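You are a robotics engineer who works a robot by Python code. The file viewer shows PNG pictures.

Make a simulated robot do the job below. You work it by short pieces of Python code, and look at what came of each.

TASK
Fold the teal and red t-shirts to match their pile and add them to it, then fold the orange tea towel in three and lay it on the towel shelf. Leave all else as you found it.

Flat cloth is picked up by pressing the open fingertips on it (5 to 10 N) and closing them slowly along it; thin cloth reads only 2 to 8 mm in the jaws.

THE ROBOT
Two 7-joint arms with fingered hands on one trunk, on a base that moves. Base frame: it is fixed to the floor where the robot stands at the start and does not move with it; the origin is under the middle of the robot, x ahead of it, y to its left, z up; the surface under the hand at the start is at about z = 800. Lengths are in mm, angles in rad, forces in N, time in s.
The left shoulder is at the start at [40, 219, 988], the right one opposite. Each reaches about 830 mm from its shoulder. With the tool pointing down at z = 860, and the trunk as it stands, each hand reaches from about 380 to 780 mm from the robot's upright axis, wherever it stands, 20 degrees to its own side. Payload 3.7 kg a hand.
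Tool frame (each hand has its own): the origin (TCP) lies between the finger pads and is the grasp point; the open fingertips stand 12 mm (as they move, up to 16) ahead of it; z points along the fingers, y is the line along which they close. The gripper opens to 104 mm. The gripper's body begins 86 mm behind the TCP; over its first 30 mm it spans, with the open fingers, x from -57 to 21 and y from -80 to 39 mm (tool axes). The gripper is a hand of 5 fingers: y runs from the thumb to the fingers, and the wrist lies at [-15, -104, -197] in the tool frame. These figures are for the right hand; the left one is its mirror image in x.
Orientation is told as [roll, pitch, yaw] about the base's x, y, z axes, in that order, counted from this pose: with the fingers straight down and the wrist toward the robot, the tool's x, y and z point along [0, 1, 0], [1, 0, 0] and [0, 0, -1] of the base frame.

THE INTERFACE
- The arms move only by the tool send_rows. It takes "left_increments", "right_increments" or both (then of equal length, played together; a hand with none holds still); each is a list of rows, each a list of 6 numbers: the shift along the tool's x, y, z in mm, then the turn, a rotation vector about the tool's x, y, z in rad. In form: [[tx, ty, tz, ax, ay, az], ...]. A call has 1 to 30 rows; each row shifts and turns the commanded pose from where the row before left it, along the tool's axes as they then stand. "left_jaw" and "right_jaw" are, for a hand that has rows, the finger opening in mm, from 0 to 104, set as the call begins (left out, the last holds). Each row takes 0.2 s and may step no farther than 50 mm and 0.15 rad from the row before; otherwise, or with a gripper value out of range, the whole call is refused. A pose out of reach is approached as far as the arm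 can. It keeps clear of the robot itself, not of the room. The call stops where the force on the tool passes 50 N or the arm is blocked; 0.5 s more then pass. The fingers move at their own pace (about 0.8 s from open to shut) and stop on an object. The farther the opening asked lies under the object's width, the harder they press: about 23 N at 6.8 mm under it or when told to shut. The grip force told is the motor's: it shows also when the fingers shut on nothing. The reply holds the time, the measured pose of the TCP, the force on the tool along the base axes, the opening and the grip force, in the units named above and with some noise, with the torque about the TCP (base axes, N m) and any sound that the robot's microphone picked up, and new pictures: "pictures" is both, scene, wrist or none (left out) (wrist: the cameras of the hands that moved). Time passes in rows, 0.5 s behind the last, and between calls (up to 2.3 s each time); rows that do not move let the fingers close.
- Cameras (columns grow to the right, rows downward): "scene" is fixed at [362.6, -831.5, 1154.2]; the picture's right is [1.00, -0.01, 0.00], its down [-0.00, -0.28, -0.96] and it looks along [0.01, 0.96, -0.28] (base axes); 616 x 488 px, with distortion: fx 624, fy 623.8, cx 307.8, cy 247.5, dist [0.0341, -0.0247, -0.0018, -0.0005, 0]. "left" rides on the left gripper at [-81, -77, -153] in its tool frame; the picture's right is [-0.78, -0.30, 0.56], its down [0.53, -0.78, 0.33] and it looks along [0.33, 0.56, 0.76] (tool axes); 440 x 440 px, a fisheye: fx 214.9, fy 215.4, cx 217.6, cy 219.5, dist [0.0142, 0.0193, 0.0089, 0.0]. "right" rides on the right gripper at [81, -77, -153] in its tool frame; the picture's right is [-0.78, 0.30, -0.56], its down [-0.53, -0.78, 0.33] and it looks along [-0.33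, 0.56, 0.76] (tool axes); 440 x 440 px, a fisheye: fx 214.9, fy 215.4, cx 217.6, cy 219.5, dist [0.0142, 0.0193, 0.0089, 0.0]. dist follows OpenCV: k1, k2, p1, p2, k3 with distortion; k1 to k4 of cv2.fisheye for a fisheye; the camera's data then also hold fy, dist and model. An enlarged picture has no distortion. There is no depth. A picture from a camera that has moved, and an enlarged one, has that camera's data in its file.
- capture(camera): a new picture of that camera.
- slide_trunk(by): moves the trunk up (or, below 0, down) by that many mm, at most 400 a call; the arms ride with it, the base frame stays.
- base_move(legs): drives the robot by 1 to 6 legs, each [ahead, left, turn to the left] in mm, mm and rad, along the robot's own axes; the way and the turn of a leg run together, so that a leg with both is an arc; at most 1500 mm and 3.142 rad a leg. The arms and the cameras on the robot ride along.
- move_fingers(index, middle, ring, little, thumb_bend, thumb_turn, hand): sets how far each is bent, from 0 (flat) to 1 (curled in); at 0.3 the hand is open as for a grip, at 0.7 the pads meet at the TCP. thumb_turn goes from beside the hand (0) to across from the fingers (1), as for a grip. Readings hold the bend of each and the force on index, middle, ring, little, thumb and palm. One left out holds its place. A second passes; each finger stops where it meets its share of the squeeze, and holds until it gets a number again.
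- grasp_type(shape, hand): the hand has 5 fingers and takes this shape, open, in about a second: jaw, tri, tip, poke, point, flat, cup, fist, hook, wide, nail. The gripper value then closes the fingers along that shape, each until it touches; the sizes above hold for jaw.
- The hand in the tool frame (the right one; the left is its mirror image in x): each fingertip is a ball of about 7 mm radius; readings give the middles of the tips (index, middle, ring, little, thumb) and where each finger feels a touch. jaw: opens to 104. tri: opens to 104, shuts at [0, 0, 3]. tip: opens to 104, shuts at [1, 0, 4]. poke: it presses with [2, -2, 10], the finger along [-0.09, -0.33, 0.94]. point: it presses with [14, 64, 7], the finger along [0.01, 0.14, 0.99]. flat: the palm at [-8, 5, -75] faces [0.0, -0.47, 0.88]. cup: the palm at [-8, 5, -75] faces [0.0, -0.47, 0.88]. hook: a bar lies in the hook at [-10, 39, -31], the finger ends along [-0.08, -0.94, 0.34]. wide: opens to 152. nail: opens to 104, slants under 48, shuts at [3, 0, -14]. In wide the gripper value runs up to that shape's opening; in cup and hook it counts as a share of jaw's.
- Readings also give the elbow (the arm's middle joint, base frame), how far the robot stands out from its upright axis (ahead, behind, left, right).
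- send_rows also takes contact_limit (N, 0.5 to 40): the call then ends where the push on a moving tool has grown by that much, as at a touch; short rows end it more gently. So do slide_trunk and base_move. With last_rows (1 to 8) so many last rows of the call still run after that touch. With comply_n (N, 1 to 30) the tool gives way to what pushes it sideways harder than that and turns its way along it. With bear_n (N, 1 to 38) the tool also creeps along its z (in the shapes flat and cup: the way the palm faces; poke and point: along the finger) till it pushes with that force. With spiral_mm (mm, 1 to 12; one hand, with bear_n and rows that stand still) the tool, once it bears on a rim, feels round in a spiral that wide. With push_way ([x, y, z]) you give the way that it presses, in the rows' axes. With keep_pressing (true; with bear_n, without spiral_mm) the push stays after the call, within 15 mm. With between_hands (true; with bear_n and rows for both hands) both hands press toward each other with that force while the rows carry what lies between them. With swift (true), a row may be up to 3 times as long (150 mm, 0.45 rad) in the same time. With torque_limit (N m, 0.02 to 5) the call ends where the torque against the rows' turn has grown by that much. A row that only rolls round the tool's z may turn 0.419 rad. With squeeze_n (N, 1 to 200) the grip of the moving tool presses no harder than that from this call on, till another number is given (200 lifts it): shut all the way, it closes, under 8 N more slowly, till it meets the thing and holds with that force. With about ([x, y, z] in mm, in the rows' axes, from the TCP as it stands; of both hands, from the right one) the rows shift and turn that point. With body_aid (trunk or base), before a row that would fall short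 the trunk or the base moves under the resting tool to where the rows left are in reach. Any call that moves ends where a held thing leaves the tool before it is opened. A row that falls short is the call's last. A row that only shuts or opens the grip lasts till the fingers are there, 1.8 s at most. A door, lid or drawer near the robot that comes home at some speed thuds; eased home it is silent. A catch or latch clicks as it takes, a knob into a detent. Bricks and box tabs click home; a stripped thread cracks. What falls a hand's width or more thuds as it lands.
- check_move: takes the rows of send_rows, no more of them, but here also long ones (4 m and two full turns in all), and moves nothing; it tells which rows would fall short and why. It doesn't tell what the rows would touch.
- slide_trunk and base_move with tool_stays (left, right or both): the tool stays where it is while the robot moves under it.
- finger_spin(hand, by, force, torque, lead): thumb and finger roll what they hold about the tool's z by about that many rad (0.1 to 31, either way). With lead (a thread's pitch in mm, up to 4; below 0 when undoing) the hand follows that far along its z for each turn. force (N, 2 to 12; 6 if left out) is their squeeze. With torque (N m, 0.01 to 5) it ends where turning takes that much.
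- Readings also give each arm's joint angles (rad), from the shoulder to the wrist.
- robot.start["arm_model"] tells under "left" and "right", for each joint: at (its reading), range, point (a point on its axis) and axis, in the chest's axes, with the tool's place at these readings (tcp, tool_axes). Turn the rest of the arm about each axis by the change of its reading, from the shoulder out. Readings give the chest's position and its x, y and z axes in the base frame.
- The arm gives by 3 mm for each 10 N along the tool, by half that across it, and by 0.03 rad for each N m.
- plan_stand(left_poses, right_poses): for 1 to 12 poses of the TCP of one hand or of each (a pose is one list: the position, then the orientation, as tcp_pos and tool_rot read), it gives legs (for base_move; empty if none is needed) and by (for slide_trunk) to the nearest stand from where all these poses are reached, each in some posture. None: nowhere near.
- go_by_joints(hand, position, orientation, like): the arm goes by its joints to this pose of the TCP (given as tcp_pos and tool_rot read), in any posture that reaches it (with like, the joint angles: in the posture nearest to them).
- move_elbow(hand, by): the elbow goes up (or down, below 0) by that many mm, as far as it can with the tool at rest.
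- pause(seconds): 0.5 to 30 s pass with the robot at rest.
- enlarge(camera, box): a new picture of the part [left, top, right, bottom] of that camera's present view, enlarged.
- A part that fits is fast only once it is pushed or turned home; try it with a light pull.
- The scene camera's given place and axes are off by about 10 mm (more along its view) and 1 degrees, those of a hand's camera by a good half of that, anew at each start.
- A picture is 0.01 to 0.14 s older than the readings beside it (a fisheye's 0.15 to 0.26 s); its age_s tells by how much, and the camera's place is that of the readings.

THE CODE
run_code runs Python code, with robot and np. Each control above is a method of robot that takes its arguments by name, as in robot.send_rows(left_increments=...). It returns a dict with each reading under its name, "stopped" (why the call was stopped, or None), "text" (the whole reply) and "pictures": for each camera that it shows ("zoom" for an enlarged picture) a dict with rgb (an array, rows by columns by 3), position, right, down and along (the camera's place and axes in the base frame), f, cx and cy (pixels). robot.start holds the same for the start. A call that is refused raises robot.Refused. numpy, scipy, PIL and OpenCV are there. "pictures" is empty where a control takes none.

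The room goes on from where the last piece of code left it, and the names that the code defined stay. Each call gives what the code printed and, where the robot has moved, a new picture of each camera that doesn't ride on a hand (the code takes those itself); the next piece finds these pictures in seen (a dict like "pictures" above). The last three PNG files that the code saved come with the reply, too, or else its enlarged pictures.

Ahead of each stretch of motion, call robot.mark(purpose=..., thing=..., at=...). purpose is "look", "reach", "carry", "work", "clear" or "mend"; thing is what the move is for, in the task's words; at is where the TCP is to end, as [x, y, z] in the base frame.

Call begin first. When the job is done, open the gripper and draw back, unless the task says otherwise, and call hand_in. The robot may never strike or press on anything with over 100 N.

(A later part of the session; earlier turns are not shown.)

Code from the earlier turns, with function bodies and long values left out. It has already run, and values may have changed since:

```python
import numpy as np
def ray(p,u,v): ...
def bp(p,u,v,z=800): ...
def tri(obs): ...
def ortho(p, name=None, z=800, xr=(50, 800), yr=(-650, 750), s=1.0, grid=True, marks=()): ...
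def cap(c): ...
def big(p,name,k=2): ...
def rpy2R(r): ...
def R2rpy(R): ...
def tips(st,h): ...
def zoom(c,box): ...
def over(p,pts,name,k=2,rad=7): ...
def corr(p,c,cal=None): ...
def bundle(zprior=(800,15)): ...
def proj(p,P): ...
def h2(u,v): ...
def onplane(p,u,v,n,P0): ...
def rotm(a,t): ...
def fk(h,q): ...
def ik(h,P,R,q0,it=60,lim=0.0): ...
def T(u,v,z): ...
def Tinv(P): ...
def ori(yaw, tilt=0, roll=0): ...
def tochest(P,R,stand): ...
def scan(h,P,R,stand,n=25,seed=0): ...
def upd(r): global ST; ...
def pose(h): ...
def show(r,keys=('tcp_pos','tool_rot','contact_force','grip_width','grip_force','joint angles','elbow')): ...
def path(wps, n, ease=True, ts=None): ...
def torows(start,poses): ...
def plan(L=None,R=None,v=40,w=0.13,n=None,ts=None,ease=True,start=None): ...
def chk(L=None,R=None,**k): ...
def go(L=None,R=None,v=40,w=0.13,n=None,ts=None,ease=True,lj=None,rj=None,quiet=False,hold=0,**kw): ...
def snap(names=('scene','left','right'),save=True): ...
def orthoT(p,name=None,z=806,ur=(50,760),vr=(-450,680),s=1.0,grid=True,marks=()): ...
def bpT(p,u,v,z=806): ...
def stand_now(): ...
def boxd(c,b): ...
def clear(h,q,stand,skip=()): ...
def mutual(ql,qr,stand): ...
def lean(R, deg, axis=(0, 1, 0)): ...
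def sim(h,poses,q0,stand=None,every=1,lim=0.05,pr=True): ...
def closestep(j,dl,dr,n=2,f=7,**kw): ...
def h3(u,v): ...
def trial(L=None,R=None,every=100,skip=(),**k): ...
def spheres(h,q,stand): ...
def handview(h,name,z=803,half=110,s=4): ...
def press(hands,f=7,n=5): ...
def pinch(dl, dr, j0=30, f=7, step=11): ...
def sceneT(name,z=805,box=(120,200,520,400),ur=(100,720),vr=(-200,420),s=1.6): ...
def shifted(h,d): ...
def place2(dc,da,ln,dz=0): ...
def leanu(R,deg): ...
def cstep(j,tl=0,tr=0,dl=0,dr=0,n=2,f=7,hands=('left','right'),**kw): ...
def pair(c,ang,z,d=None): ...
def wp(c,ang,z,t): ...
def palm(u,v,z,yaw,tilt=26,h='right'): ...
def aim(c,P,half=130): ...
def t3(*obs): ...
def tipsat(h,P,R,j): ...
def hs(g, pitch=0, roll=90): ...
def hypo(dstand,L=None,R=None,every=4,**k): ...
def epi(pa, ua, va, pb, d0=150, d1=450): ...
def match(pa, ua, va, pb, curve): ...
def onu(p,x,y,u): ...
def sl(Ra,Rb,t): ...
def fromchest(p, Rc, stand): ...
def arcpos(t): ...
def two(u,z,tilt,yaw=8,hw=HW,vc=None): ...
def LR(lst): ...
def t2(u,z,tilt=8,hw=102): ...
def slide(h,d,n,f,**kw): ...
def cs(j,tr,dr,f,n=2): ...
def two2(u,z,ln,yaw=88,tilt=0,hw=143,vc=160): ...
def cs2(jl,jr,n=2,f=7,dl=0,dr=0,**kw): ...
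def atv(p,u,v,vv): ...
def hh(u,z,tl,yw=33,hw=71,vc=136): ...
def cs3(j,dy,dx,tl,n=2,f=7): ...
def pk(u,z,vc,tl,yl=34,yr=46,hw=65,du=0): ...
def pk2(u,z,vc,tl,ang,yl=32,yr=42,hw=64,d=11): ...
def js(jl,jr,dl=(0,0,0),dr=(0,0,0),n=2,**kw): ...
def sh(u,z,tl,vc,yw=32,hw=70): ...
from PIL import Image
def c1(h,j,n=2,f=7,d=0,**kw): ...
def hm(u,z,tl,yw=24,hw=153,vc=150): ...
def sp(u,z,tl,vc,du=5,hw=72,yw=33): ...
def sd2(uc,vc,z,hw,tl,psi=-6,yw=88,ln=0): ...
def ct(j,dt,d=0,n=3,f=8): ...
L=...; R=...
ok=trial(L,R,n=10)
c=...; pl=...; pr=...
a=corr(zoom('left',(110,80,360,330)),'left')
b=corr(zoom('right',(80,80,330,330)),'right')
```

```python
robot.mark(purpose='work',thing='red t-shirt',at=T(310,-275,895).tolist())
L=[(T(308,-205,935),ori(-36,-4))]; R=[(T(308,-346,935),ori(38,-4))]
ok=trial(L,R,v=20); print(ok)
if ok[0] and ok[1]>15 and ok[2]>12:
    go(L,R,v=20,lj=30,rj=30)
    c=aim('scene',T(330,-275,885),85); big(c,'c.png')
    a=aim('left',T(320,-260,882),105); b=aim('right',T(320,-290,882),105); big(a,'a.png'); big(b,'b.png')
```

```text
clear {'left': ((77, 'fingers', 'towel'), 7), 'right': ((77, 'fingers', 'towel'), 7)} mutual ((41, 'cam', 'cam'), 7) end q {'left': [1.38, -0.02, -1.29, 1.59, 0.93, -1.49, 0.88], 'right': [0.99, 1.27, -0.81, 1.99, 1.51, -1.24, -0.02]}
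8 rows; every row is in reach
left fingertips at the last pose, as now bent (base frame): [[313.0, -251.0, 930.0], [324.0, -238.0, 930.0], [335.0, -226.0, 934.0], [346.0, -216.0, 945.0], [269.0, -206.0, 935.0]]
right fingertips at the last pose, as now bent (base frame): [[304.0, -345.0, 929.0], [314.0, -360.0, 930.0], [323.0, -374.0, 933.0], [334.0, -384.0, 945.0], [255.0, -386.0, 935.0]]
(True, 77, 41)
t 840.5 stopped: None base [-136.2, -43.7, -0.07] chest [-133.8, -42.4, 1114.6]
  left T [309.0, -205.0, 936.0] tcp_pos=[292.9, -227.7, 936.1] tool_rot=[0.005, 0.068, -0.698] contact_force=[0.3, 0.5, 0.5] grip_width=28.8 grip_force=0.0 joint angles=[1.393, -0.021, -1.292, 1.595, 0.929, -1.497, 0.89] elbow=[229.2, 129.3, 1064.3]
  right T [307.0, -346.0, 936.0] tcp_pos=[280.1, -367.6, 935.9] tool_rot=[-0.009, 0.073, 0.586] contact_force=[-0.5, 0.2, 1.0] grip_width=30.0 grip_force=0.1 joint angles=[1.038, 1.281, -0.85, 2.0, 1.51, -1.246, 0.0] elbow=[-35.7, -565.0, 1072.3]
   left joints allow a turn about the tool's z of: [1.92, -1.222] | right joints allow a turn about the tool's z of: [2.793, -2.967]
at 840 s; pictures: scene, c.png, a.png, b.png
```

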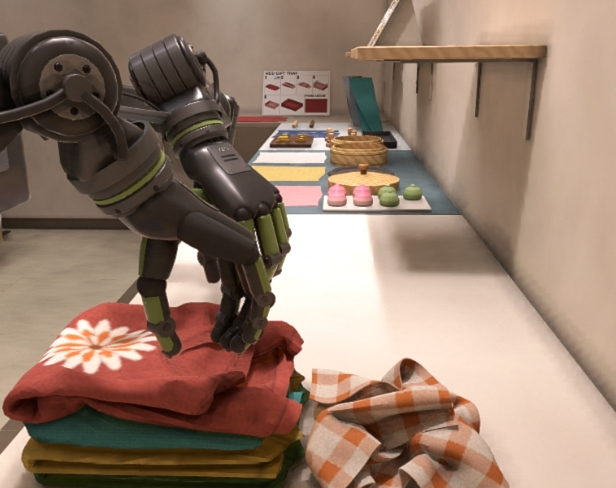

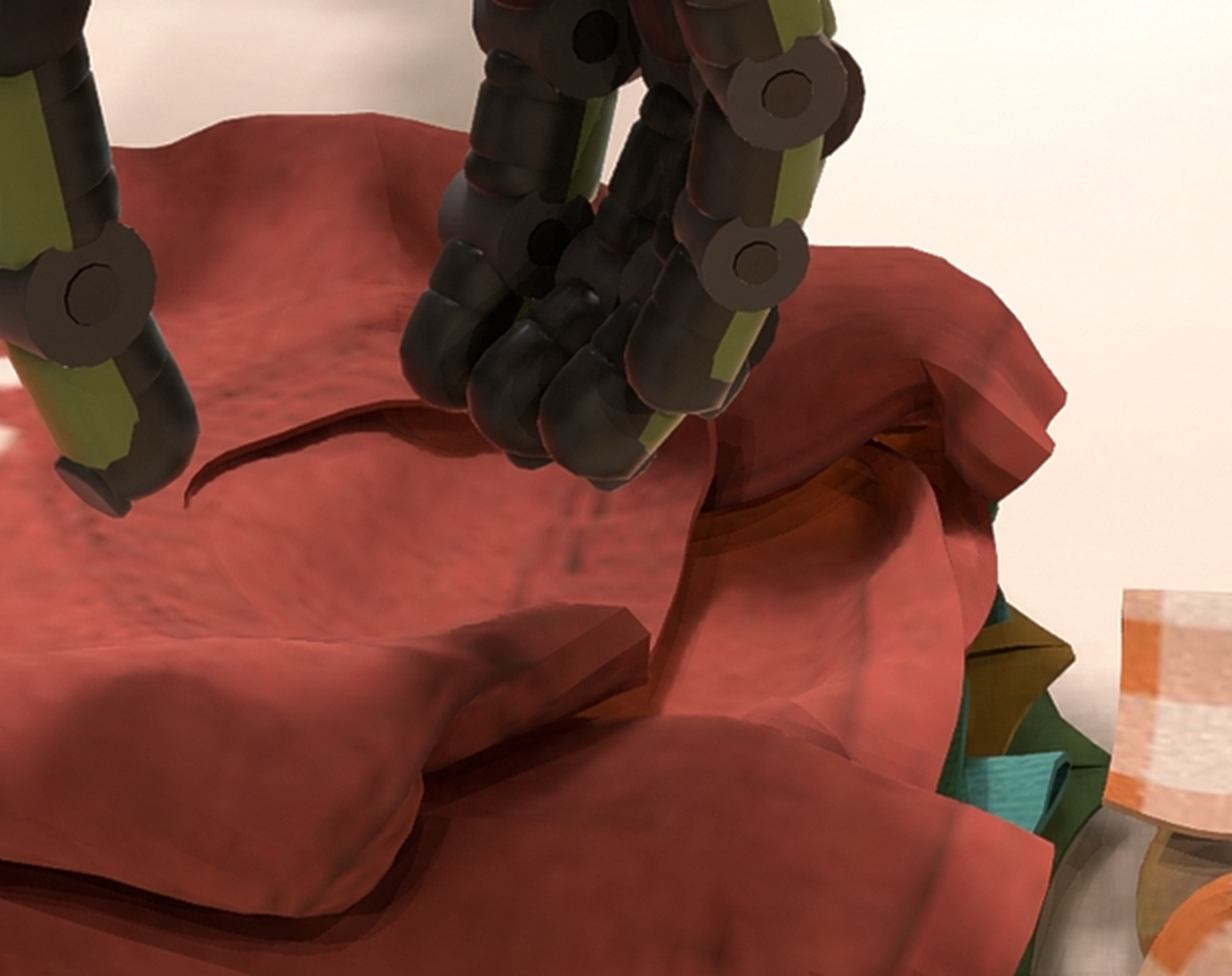

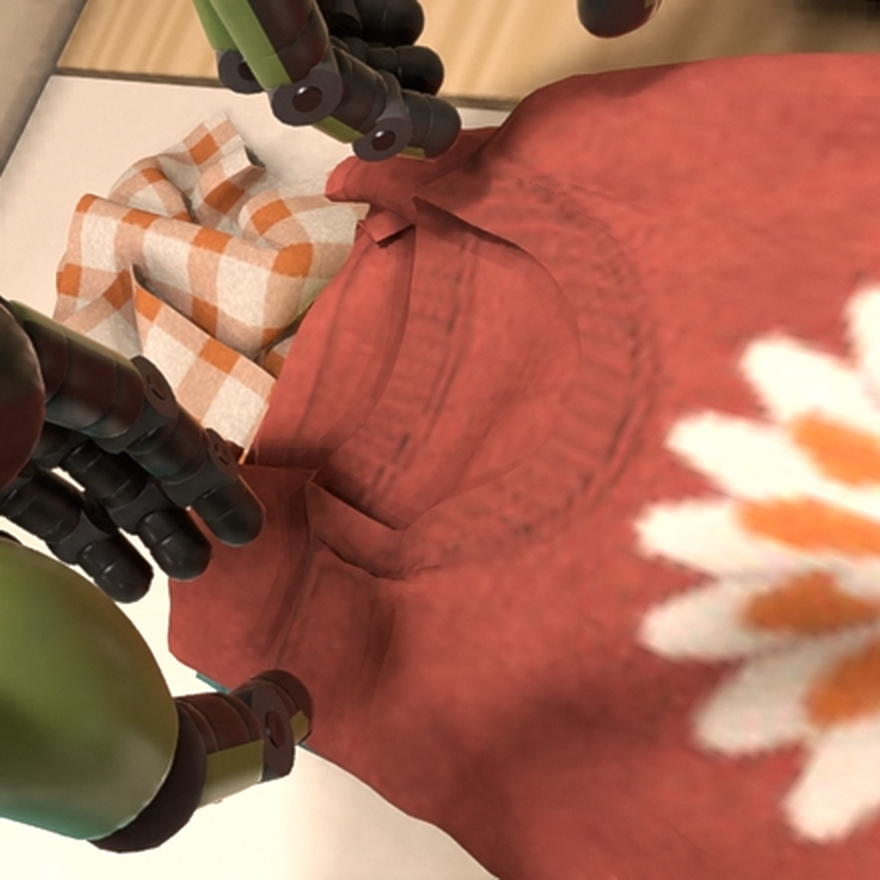

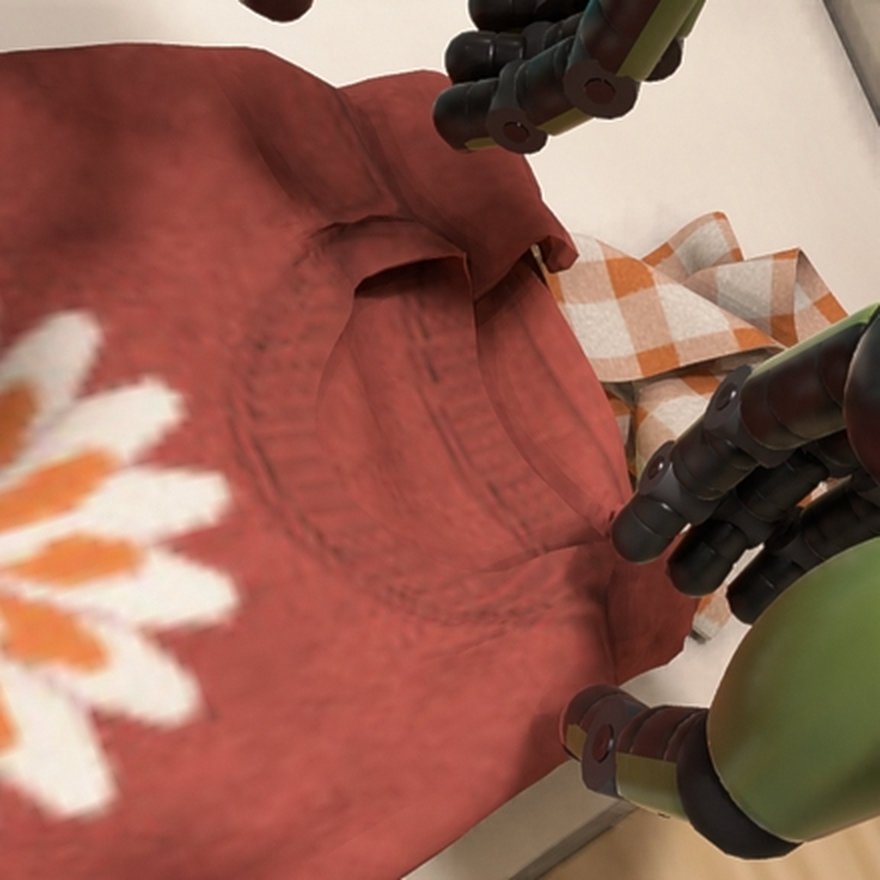

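```python
print('Lcollar',t3((a,308,482),(b,467,255)))
print('Rcollar',t3((a,415,197),(b,608,538),(c,628,607)))
print('Lneck',t3((a,315,540),(b,405,217)))
print('Lsh',t3((a,270,668),(b,338,90)))
print('Rneck',t3((a,490,172),(b,610,600),(c,450,715)))
print('Rsh',t3((b,610,680),(c,420,790)))
print('Rflap',t3((a,328,195),(c,1052,845)))
print('Lflap',t3((b,575,262),(c,1052,445)))
print('Lfold',t3((a,385,600),(b,300,190)))
handview('left','o.png',z=882,half=70,s=5); handview('right','o2.png',z=882,half=70,s=5)
for px,vv in(((300,912),-368),((250,650),-345),((700,718),-325),((600,860),-350),((430,830),-358),((360,115),-188),((880,248),-190)): print(px,atv(c,*px,vv))
```

```text
Lcollar (array([ 328.6, -240. ,  899.4]), [[-1.0, -1.0], [-1.0, 0.0]])
Rcollar (array([ 339.1, -327.4,  895.6]), [[0.0, 2.0], [2.0, 1.0], [-2.0, -1.0]])
Lneck (array([ 317.4, -226.4,  898.8]), [[1.0, 1.0], [1.0, -0.0]])
Lsh (array([ 311.8, -191.1,  901.5]), [[1.0, 0.0], [1.0, -0.0]])
Rneck (array([ 324.9, -343.1,  892.4]), [[-2.0, -3.0], [-10.0, 7.0], [19.0, -12.0]])
Rsh (array([ 321.6, -362.5,  891.2]), [[-2.0, 2.0], [6.0, -4.0]])
Rflap (array([ 391.8, -337. ,  869.1]), [[-0.0, -0.0], [-1.0, 1.0]])
Lflap (array([ 386. , -237.1,  873.2]), [[1.0, -1.0], [-2.0, 2.0]])
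Lfold (array([ 287.2, -222.3,  910.5]), [[1.0, 1.0], [2.0, -0.0]])
(300, 912) [ 306.7 -368.   877.3]
(250, 650) [ 296.9 -345.   898.3]
(700, 718) [ 347.6 -325.   878.9]
(600, 860) [ 338.7 -350.   873.9]
(430, 830) [ 320.2 -358.   882.3]
(360, 115) [ 278.1 -188.   903.3]
(880, 248) [ 357.6 -190.   883.3]
at 840 s; pictures: o.png, o2.png
```

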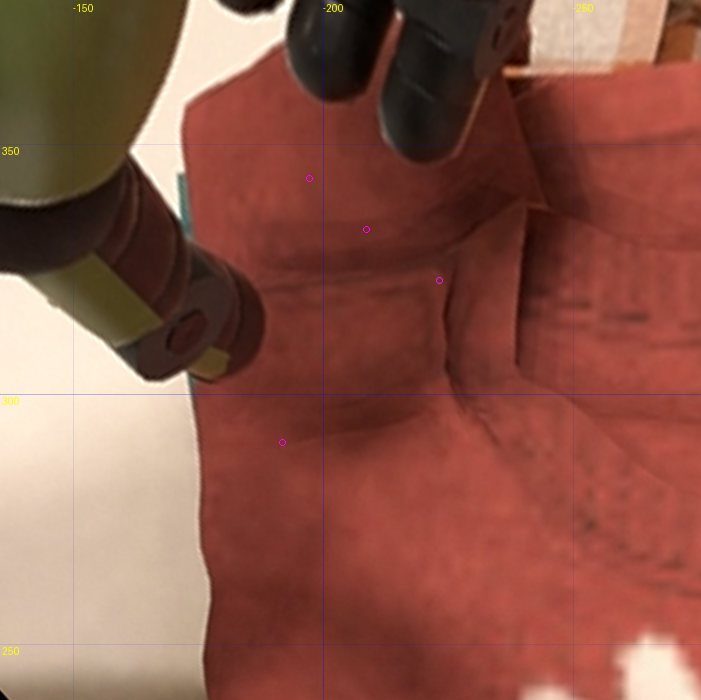

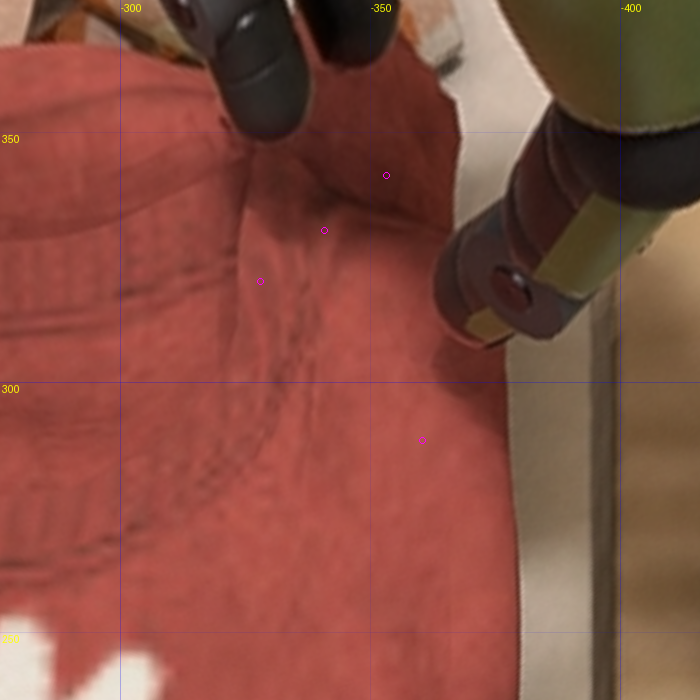

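```python
L=[(T(308,-208,922),ori(-37,-10)),(T(308,-208,901),ori(-37,-10))]; R=[(T(316,-351,918),ori(26,-10)),(T(316,-351,895),ori(26,-10))]
print(tipsat('left',*L[-1],40),tipsat('right',*R[-1],40))
ok=trial(L,R,v=10); print(ok)
if ok[0] and ok[1]>15 and ok[2]>8:
    go(L,R,v=10,lj=40,rj=40,quiet=True)
    js(27,27,dl=(0,-6,0),dr=(0,-6,0),squeeze_n=20); js(14,14,dl=(0,-6,1),dr=(0,-6,1)); js(0,0,dl=(0,-4,1),dr=(0,-4,1),n=3)
    PL=Tinv(pose('left')[0]); PR=Tinv(pose('right')[0])
    go([(T(PL[0]+6,PL[1],PL[2]+22),ori(-37,-6))],[(T(PR[0]+6,PR[1],PR[2]+24),ori(28,-6))],v=10)
    c=aim('scene',T(290,-275,895),130); big(c,'c.png')
    a=aim('left',T(310,-260,895),115); b=aim('right',T(310,-290,895),115); big(a,'a.png'); big(b,'b.png')
```

```text
[[ 326. -229.  893.]
 [ 336. -215.  892.]
 [ 346. -202.  896.]
 [ 358. -192.  913.]
 [ 286. -191.  903.]] [[ 337. -334.  887.]
 [ 345. -349.  886.]
 [ 353. -364.  890.]
 [ 362. -376.  907.]
 [ 291. -363.  897.]]
clear {'left': ((44, 'fingers', 'towel'), 12), 'right': ((34, 'fingers', 'towel'), 12)} mutual ((9, 'cam', 'cam'), 9) end q {'left': [1.35, -0.07, -1.33, 1.47, 0.98, -1.48, 0.81], 'right': [1.01, 1.21, -0.93, 1.96, 1.33, -1.29, 0.23]}
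13 rows; every row is in reach
left fingertips at the last pose, as now bent (base frame): [[304.0, -247.0, 893.0], [315.0, -235.0, 893.0], [327.0, -224.0, 897.0], [340.0, -215.0, 908.0], [275.0, -214.0, 902.0]]
right fingertips at the last pose, as now bent (base frame): [[308.0, -360.0, 887.0], [314.0, -376.0, 888.0], [321.0, -390.0, 890.0], [331.0, -403.0, 902.0], [269.0, -382.0, 895.0]]
(True, 34, 9)
[('l', [303.0, -203.0, 901.0], [0.2, 0.2, 0.2], 26.9, 0.1), ('r', [313.0, -353.0, 894.0], [0.1, -0.6, 0.3], 18.7, 5.9)] stopped in row 2 (left hand): the held thing left the tool; the commanded pose is now the measured one
[('l', [299.0, -199.0, 902.0], [0.1, -0.3, 0.6], 15.7, 14.2), ('r', [306.0, -355.0, 896.0], [0.7, -0.7, -1.1], 11.8, 3.9)] None
[('l', [296.0, -198.0, 901.0], [0.0, 0.4, 0.0], 0.2, 9.8), ('r', [303.0, -358.0, 895.0], [0.8, 1.0, 0.2], 4.7, 20.2)] None
t 848.5 stopped: None base [-136.2, -43.7, -0.07] chest [-135.0, -43.5, 1111.4]
  left T [304.0, -198.0, 922.0] tcp_pos=[288.1, -219.5, 922.0] tool_rot=[-0.001, 0.102, -0.722] contact_force=[-0.3, 0.0, -0.3] grip_width=0.2 grip_force=20.0 joint angles=[1.574, 0.033, -1.513, 1.616, 1.131, -1.304, 0.983] elbow=[237.9, 141.2, 1115.0]
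  right T [310.0, -357.0, 920.0] tcp_pos=[282.3, -379.1, 919.8] tool_rot=[-0.001, 0.104, 0.415] contact_force=[-0.4, 0.6, 0.3] grip_width=0.7 grip_force=20.2 joint angles=[1.007, 1.288, -0.859, 2.014, 1.405, -1.251, 0.18] elbow=[-38.5, -570.6, 1067.9]
   left joints allow a turn about the tool's z of: [1.92, -1.222] | right joints allow a turn about the tool's z of: [2.967, -3.142]
at 850 s; pictures: scene, c.png, a.png, b.png
```

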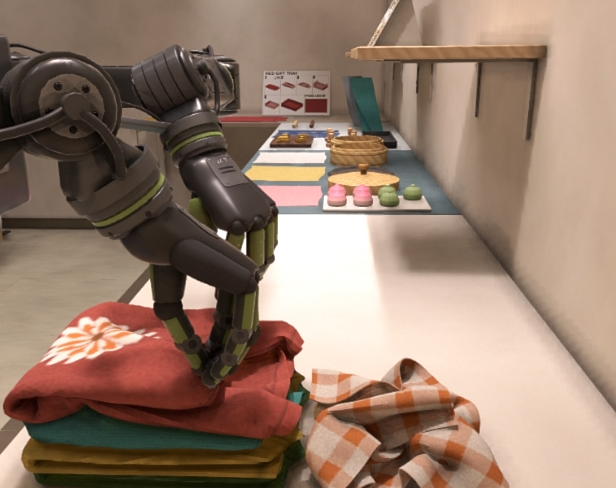

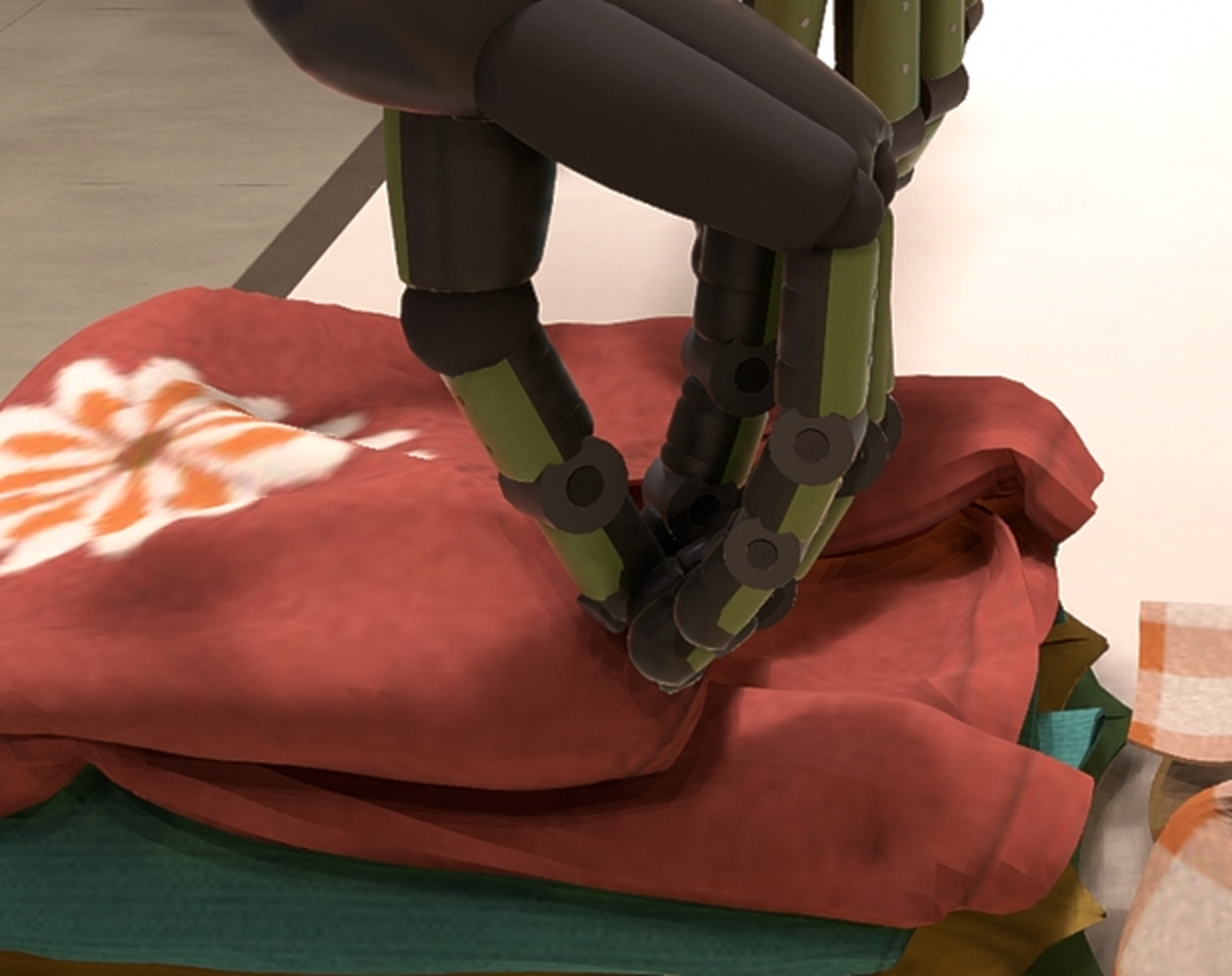

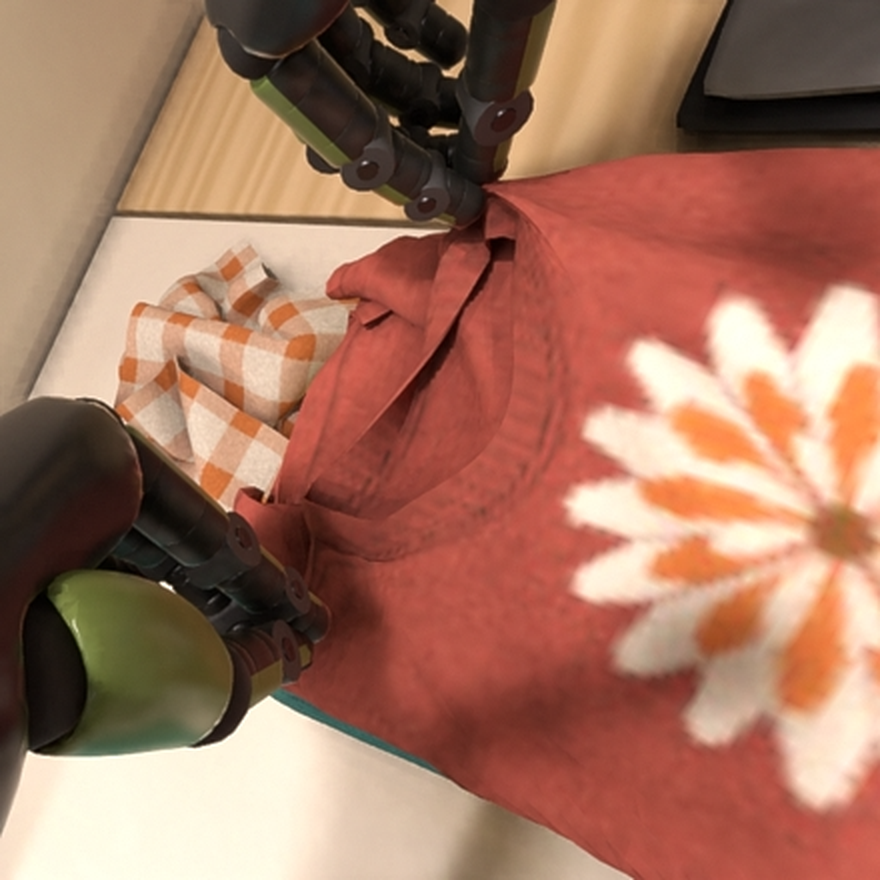

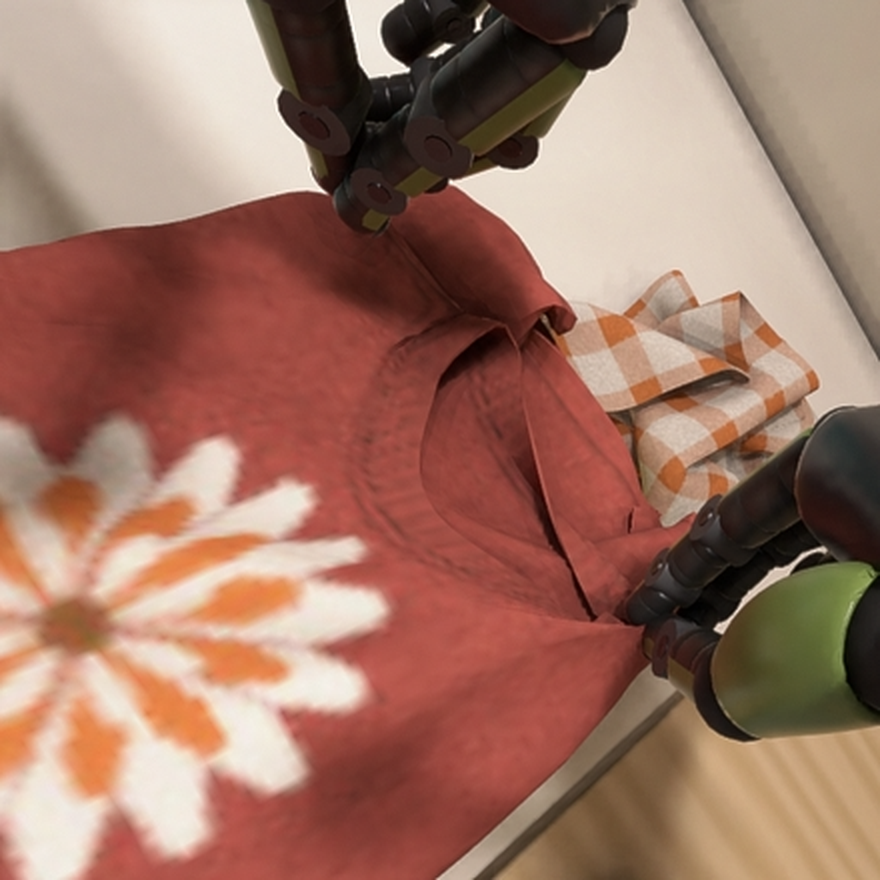

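```python
robot.mark(purpose='mend',thing='red t-shirt',at=T(303,-210,893).tolist())
print(t3((a,312,540),(b,462,312)),t3((a,306,500),(b,520,335)))
L=[(T(303,-208,925),ori(-34,-6))]
ok=trial(L,None,n=3); print(ok)
if ok[0] and ok[2]>8:
    go(L,None,n=3,lj=46)
    handview('left','o.png',z=898,half=70,s=5); b=aim('right',T(300,-215,898),70); big(b,'b.png')
```

```text
(array([ 324. , -229. ,  897.3]), [[-1.0, -0.0], [-1.0, 1.0]]) (array([ 339.3, -242. ,  893.8]), [[-4.0, -2.0], [-4.0, 2.0]])
clear {'left': ((68, 'fingers', 'towel'), 0)} mutual ((24, 'cam', 'cam'), 2) end q {'left': [1.58, -0.01, -1.52, 1.56, 1.12, -1.33, 1.02]}
3 rows; every row is in reach
left fingertips at the last pose, as now bent (base frame): [[282.0, -237.0, 922.0], [293.0, -222.0, 923.0], [305.0, -211.0, 925.0], [317.0, -200.0, 938.0], [284.0, -228.0, 925.0]]
(True, 68, 24)
t 851.0 stopped: None base [-136.2, -43.7, -0.07] chest [-135.0, -43.6, 1111.4]
  left T [301.0, -207.0, 926.0] tcp_pos=[284.7, -229.1, 926.5] tool_rot=[-0.002, 0.107, -0.669] contact_force=[-0.4, 0.5, 0.7] grip_width=44.5 grip_force=0.1 joint angles=[1.585, -0.012, -1.51, 1.58, 1.126, -1.337, 1.037] elbow=[235.4, 132.0, 1116.9]
  right T [309.0, -357.0, 919.0] tcp_pos=[282.1, -379.0, 919.4] tool_rot=[-0.001, 0.104, 0.415] contact_force=[0.3, -0.2, 0.2] grip_width=0.1 grip_force=20.1 joint angles=[1.005, 1.288, -0.859, 2.014, 1.403, -1.251, 0.182] elbow=[-37.6, -569.8, 1069.7]
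   left joints allow a turn about the tool's z of: [1.92, -1.047]
at 851 s; pictures: scene, o.png, b.png
```

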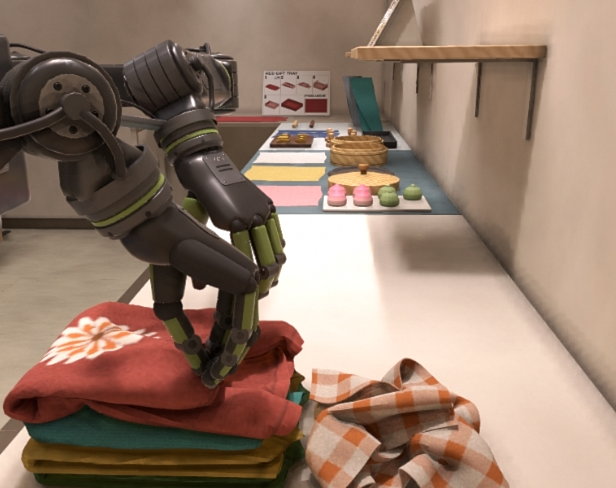

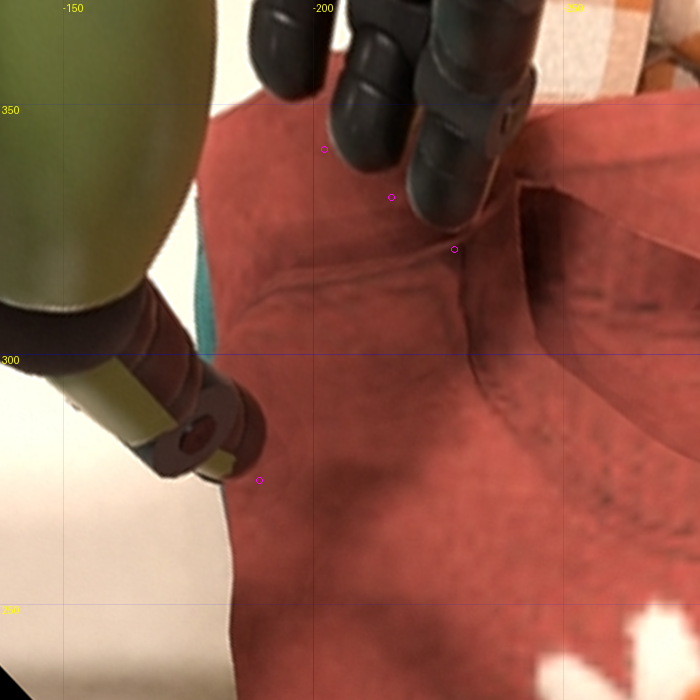

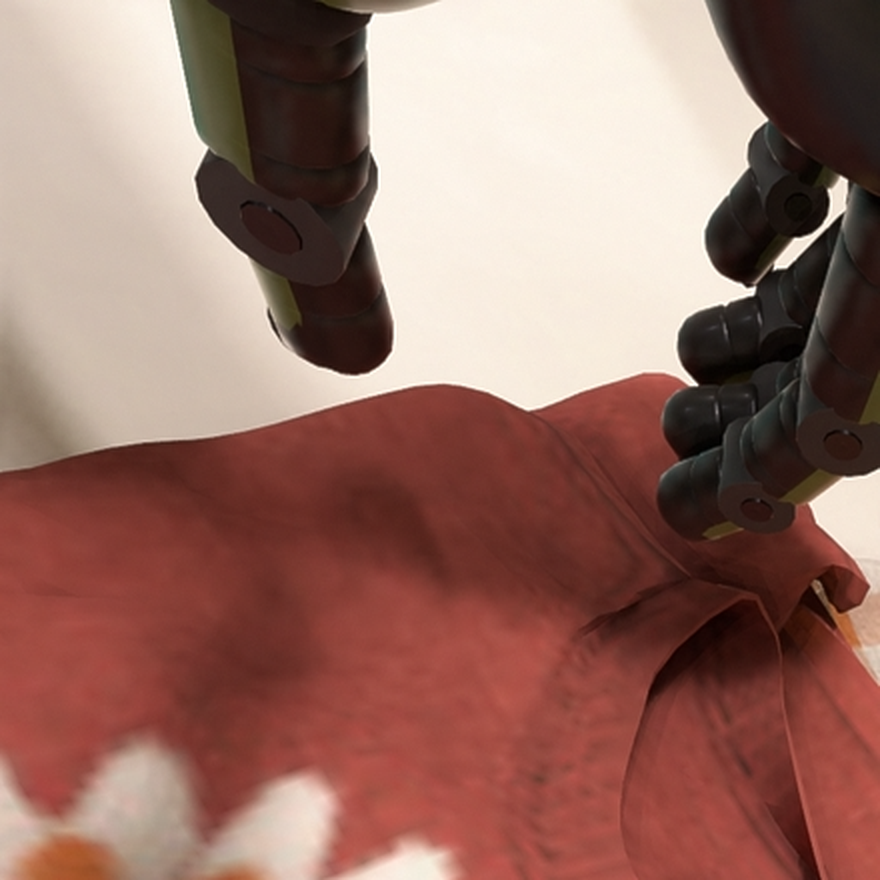

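```python
L=[(T(308,-213,918),ori(-29,-4)),(T(308,-213,892),ori(-29,-4))]; R=[(T(310,-357,919),ori(36,-6)),(T(310,-357,917),ori(38,-6))]
ok=trial(L,R,v=10); print(ok)
if ok[0] and ok[1]>15 and ok[2]>8:
    go(L,R,v=10,quiet=True)
    js(34,None,dl=(0,-3,0)); js(22,None,dl=(0,-3,0)); js(11,None,dl=(0,-2,0)); js(0,None,n=3)
    PL=Tinv(pose('left')[0])
    go([(T(PL[0]+6,PL[1],920),ori(-32,-4))],None,v=10)
    c=aim('scene',T(290,-275,895),130); big(c,'c.png')
    a=aim('left',T(310,-260,895),115); b=aim('right',T(310,-250,895),115); big(a,'a.png'); big(b,'b.png')
```

```text
clear {'left': ((42, 'fingers', 'towel'), 8), 'right': ((59, 'fingers', 'towel'), 8)} mutual ((21, 'cam', 'cam'), 3) end q {'left': [1.53, -0.03, -1.58, 1.56, 1.01, -1.31, 1.16], 'right': [1.0, 1.27, -0.86, 1.95, 1.5, -1.24, -0.05]}
9 rows; every row is in reach
left fingertips at the last pose, as now bent (base frame): [[312.0, -257.0, 886.0], [323.0, -243.0, 886.0], [331.0, -230.0, 890.0], [342.0, -219.0, 902.0], [266.0, -219.0, 891.0]]
right fingertips at the last pose, as now bent (base frame): [[287.0, -372.0, 911.0], [294.0, -385.0, 913.0], [299.0, -401.0, 917.0], [310.0, -412.0, 928.0], [286.0, -381.0, 918.0]]
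(True, 42, 21)
[('l', [305.0, -212.0, 891.0], [0.2, 0.8, -0.7], 29.3, 7.1)] None
[('l', [303.0, -211.0, 892.0], [1.2, -0.8, 0.6], 17.9, 3.0)] None
[('l', [301.0, -210.0, 892.0], [0.0, 0.5, 0.7], 10.1, 0.0)] stopped in row 2 (left hand): the held thing left the tool; the commanded pose is now the measured one
[('l', [301.0, -210.0, 892.0], [-1.4, -0.2, 0.1], 0.0, 18.1)] None
t 859.2 stopped: None base [-136.2, -43.7, -0.07] chest [-135.0, -43.6, 1111.1]
  left T [306.0, -209.0, 920.0] tcp_pos=[289.5, -230.6, 920.0] tool_rot=[-0.002, 0.07, -0.629] contact_force=[0.5, -0.6, 0.4] grip_width=0.0 grip_force=20.4 joint angles=[1.588, -0.01, -1.545, 1.588, 1.082, -1.312, 1.103] elbow=[236.6, 126.8, 1117.6]
  right T [310.0, -358.0, 917.0] tcp_pos=[282.1, -380.4, 917.4] tool_rot=[0.006, 0.107, 0.583] contact_force=[-0.6, 0.5, 0.0] grip_width=0.1 grip_force=20.1 joint angles=[1.011, 1.278, -0.862, 1.955, 1.513, -1.243, -0.044] elbow=[-37.3, -564.4, 1068.4]
   left joints allow a turn about the tool's z of: [1.92, -1.047]
at 860 s; pictures: scene, c.png, a.png, b.png
```

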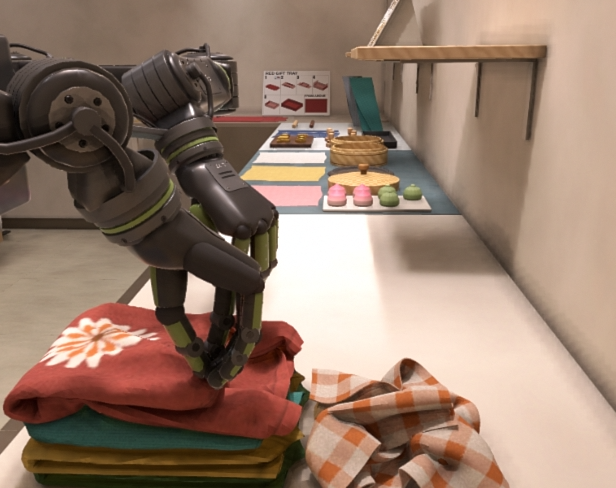

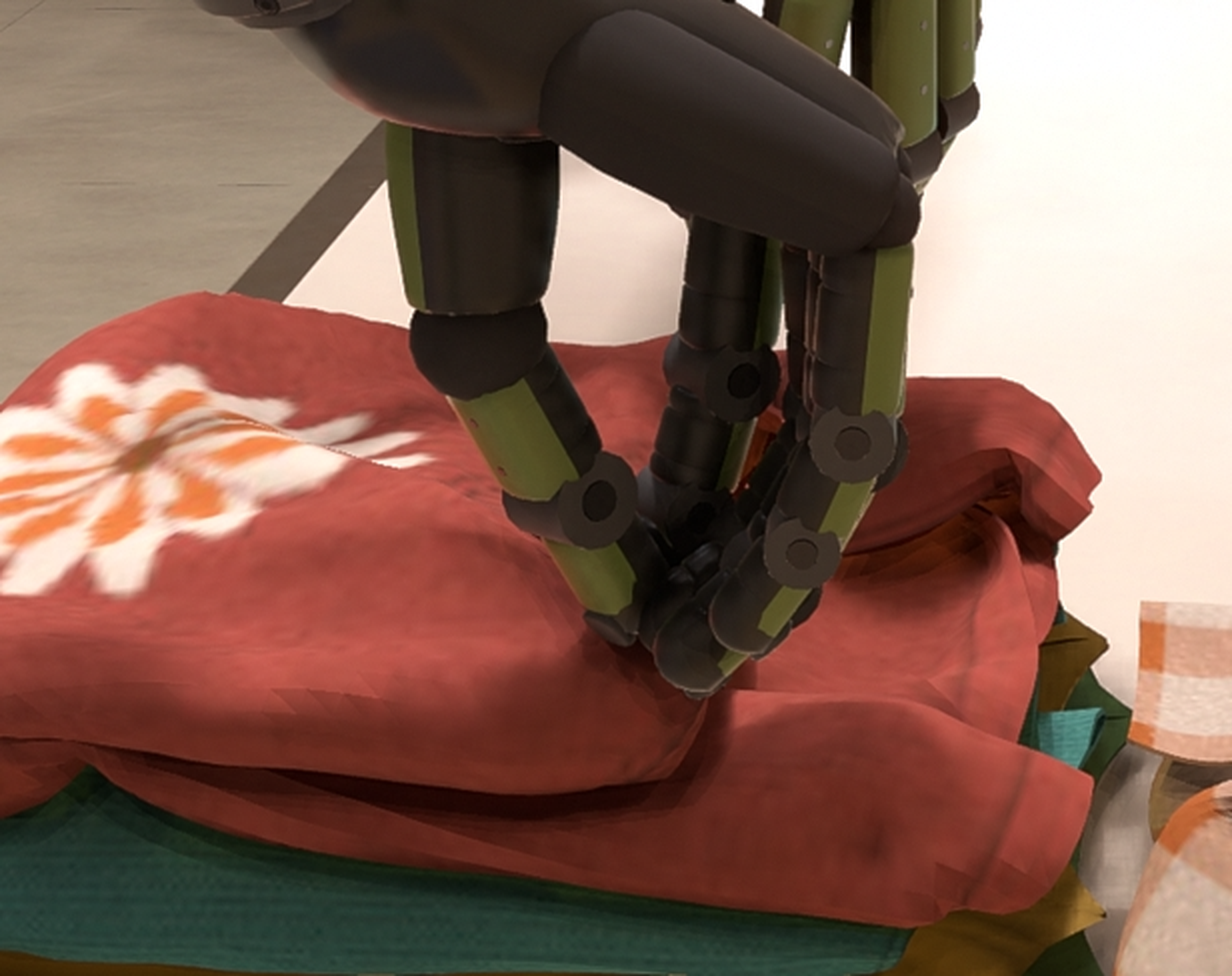

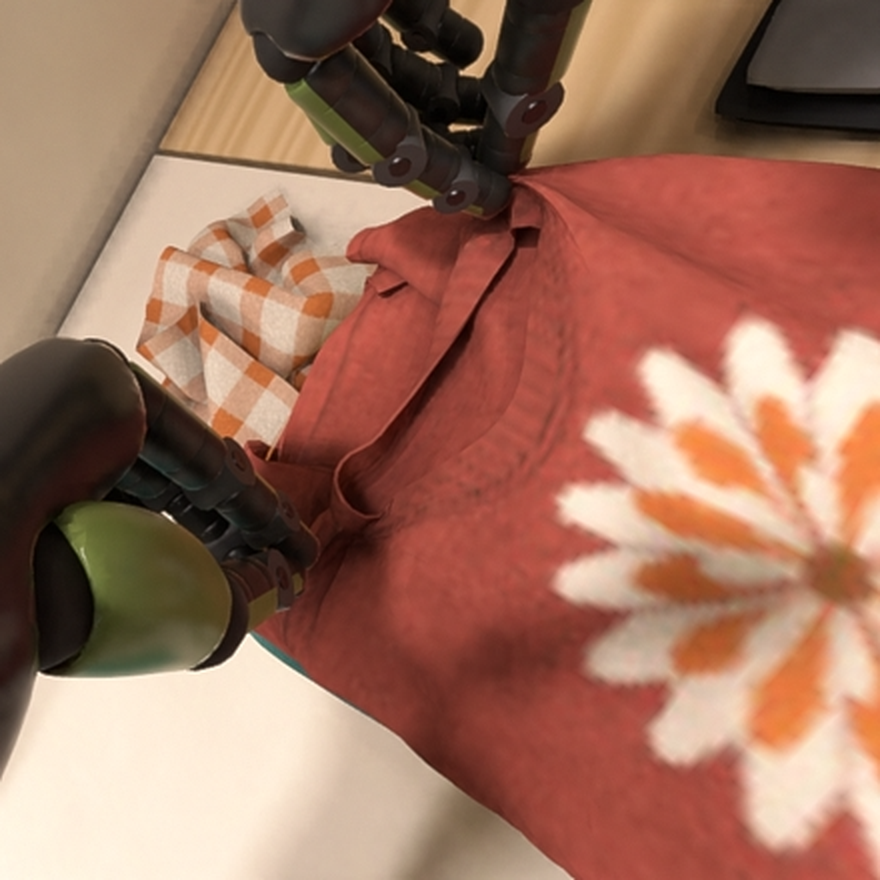

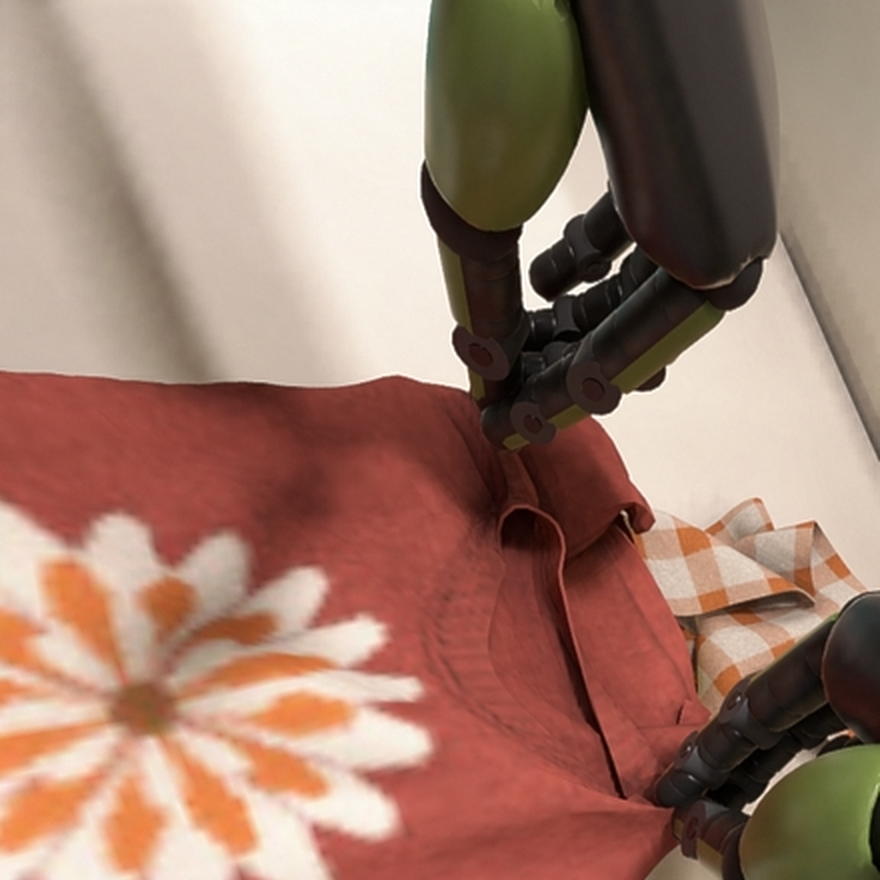

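```python
print(t3((a,335,482),(b,520,507)),t3((a,345,455),(b,555,520)),t3((a,372,517),(b,500,520)),t3((a,380,437),(b,563,555)))
a2=aim('left',T(315,-240,900),50); b2=aim('right',T(315,-235,900),50); big(a2,'a.png'); big(b2,'b.png')
b3=aim('left',pose('right')[0]-[0,0,8],35); big(b3,'c.png')
```

```text
(array([ 304.9, -242.3,  913.1]), [[4.0, 2.0], [4.0, -2.0]]) (array([ 308.6, -251.3,  916.9]), [[-1.0, -1.0], [-1.0, 0.0]]) (array([ 301.1, -237.6,  894.4]), [[-2.0, -1.0], [-2.0, 0.0]]) (array([ 305.6, -262.2,  913.2]), [[-4.0, -3.0], [-5.0, 1.0]])
at 864 s; pictures: a.png, b.png, c.png
```

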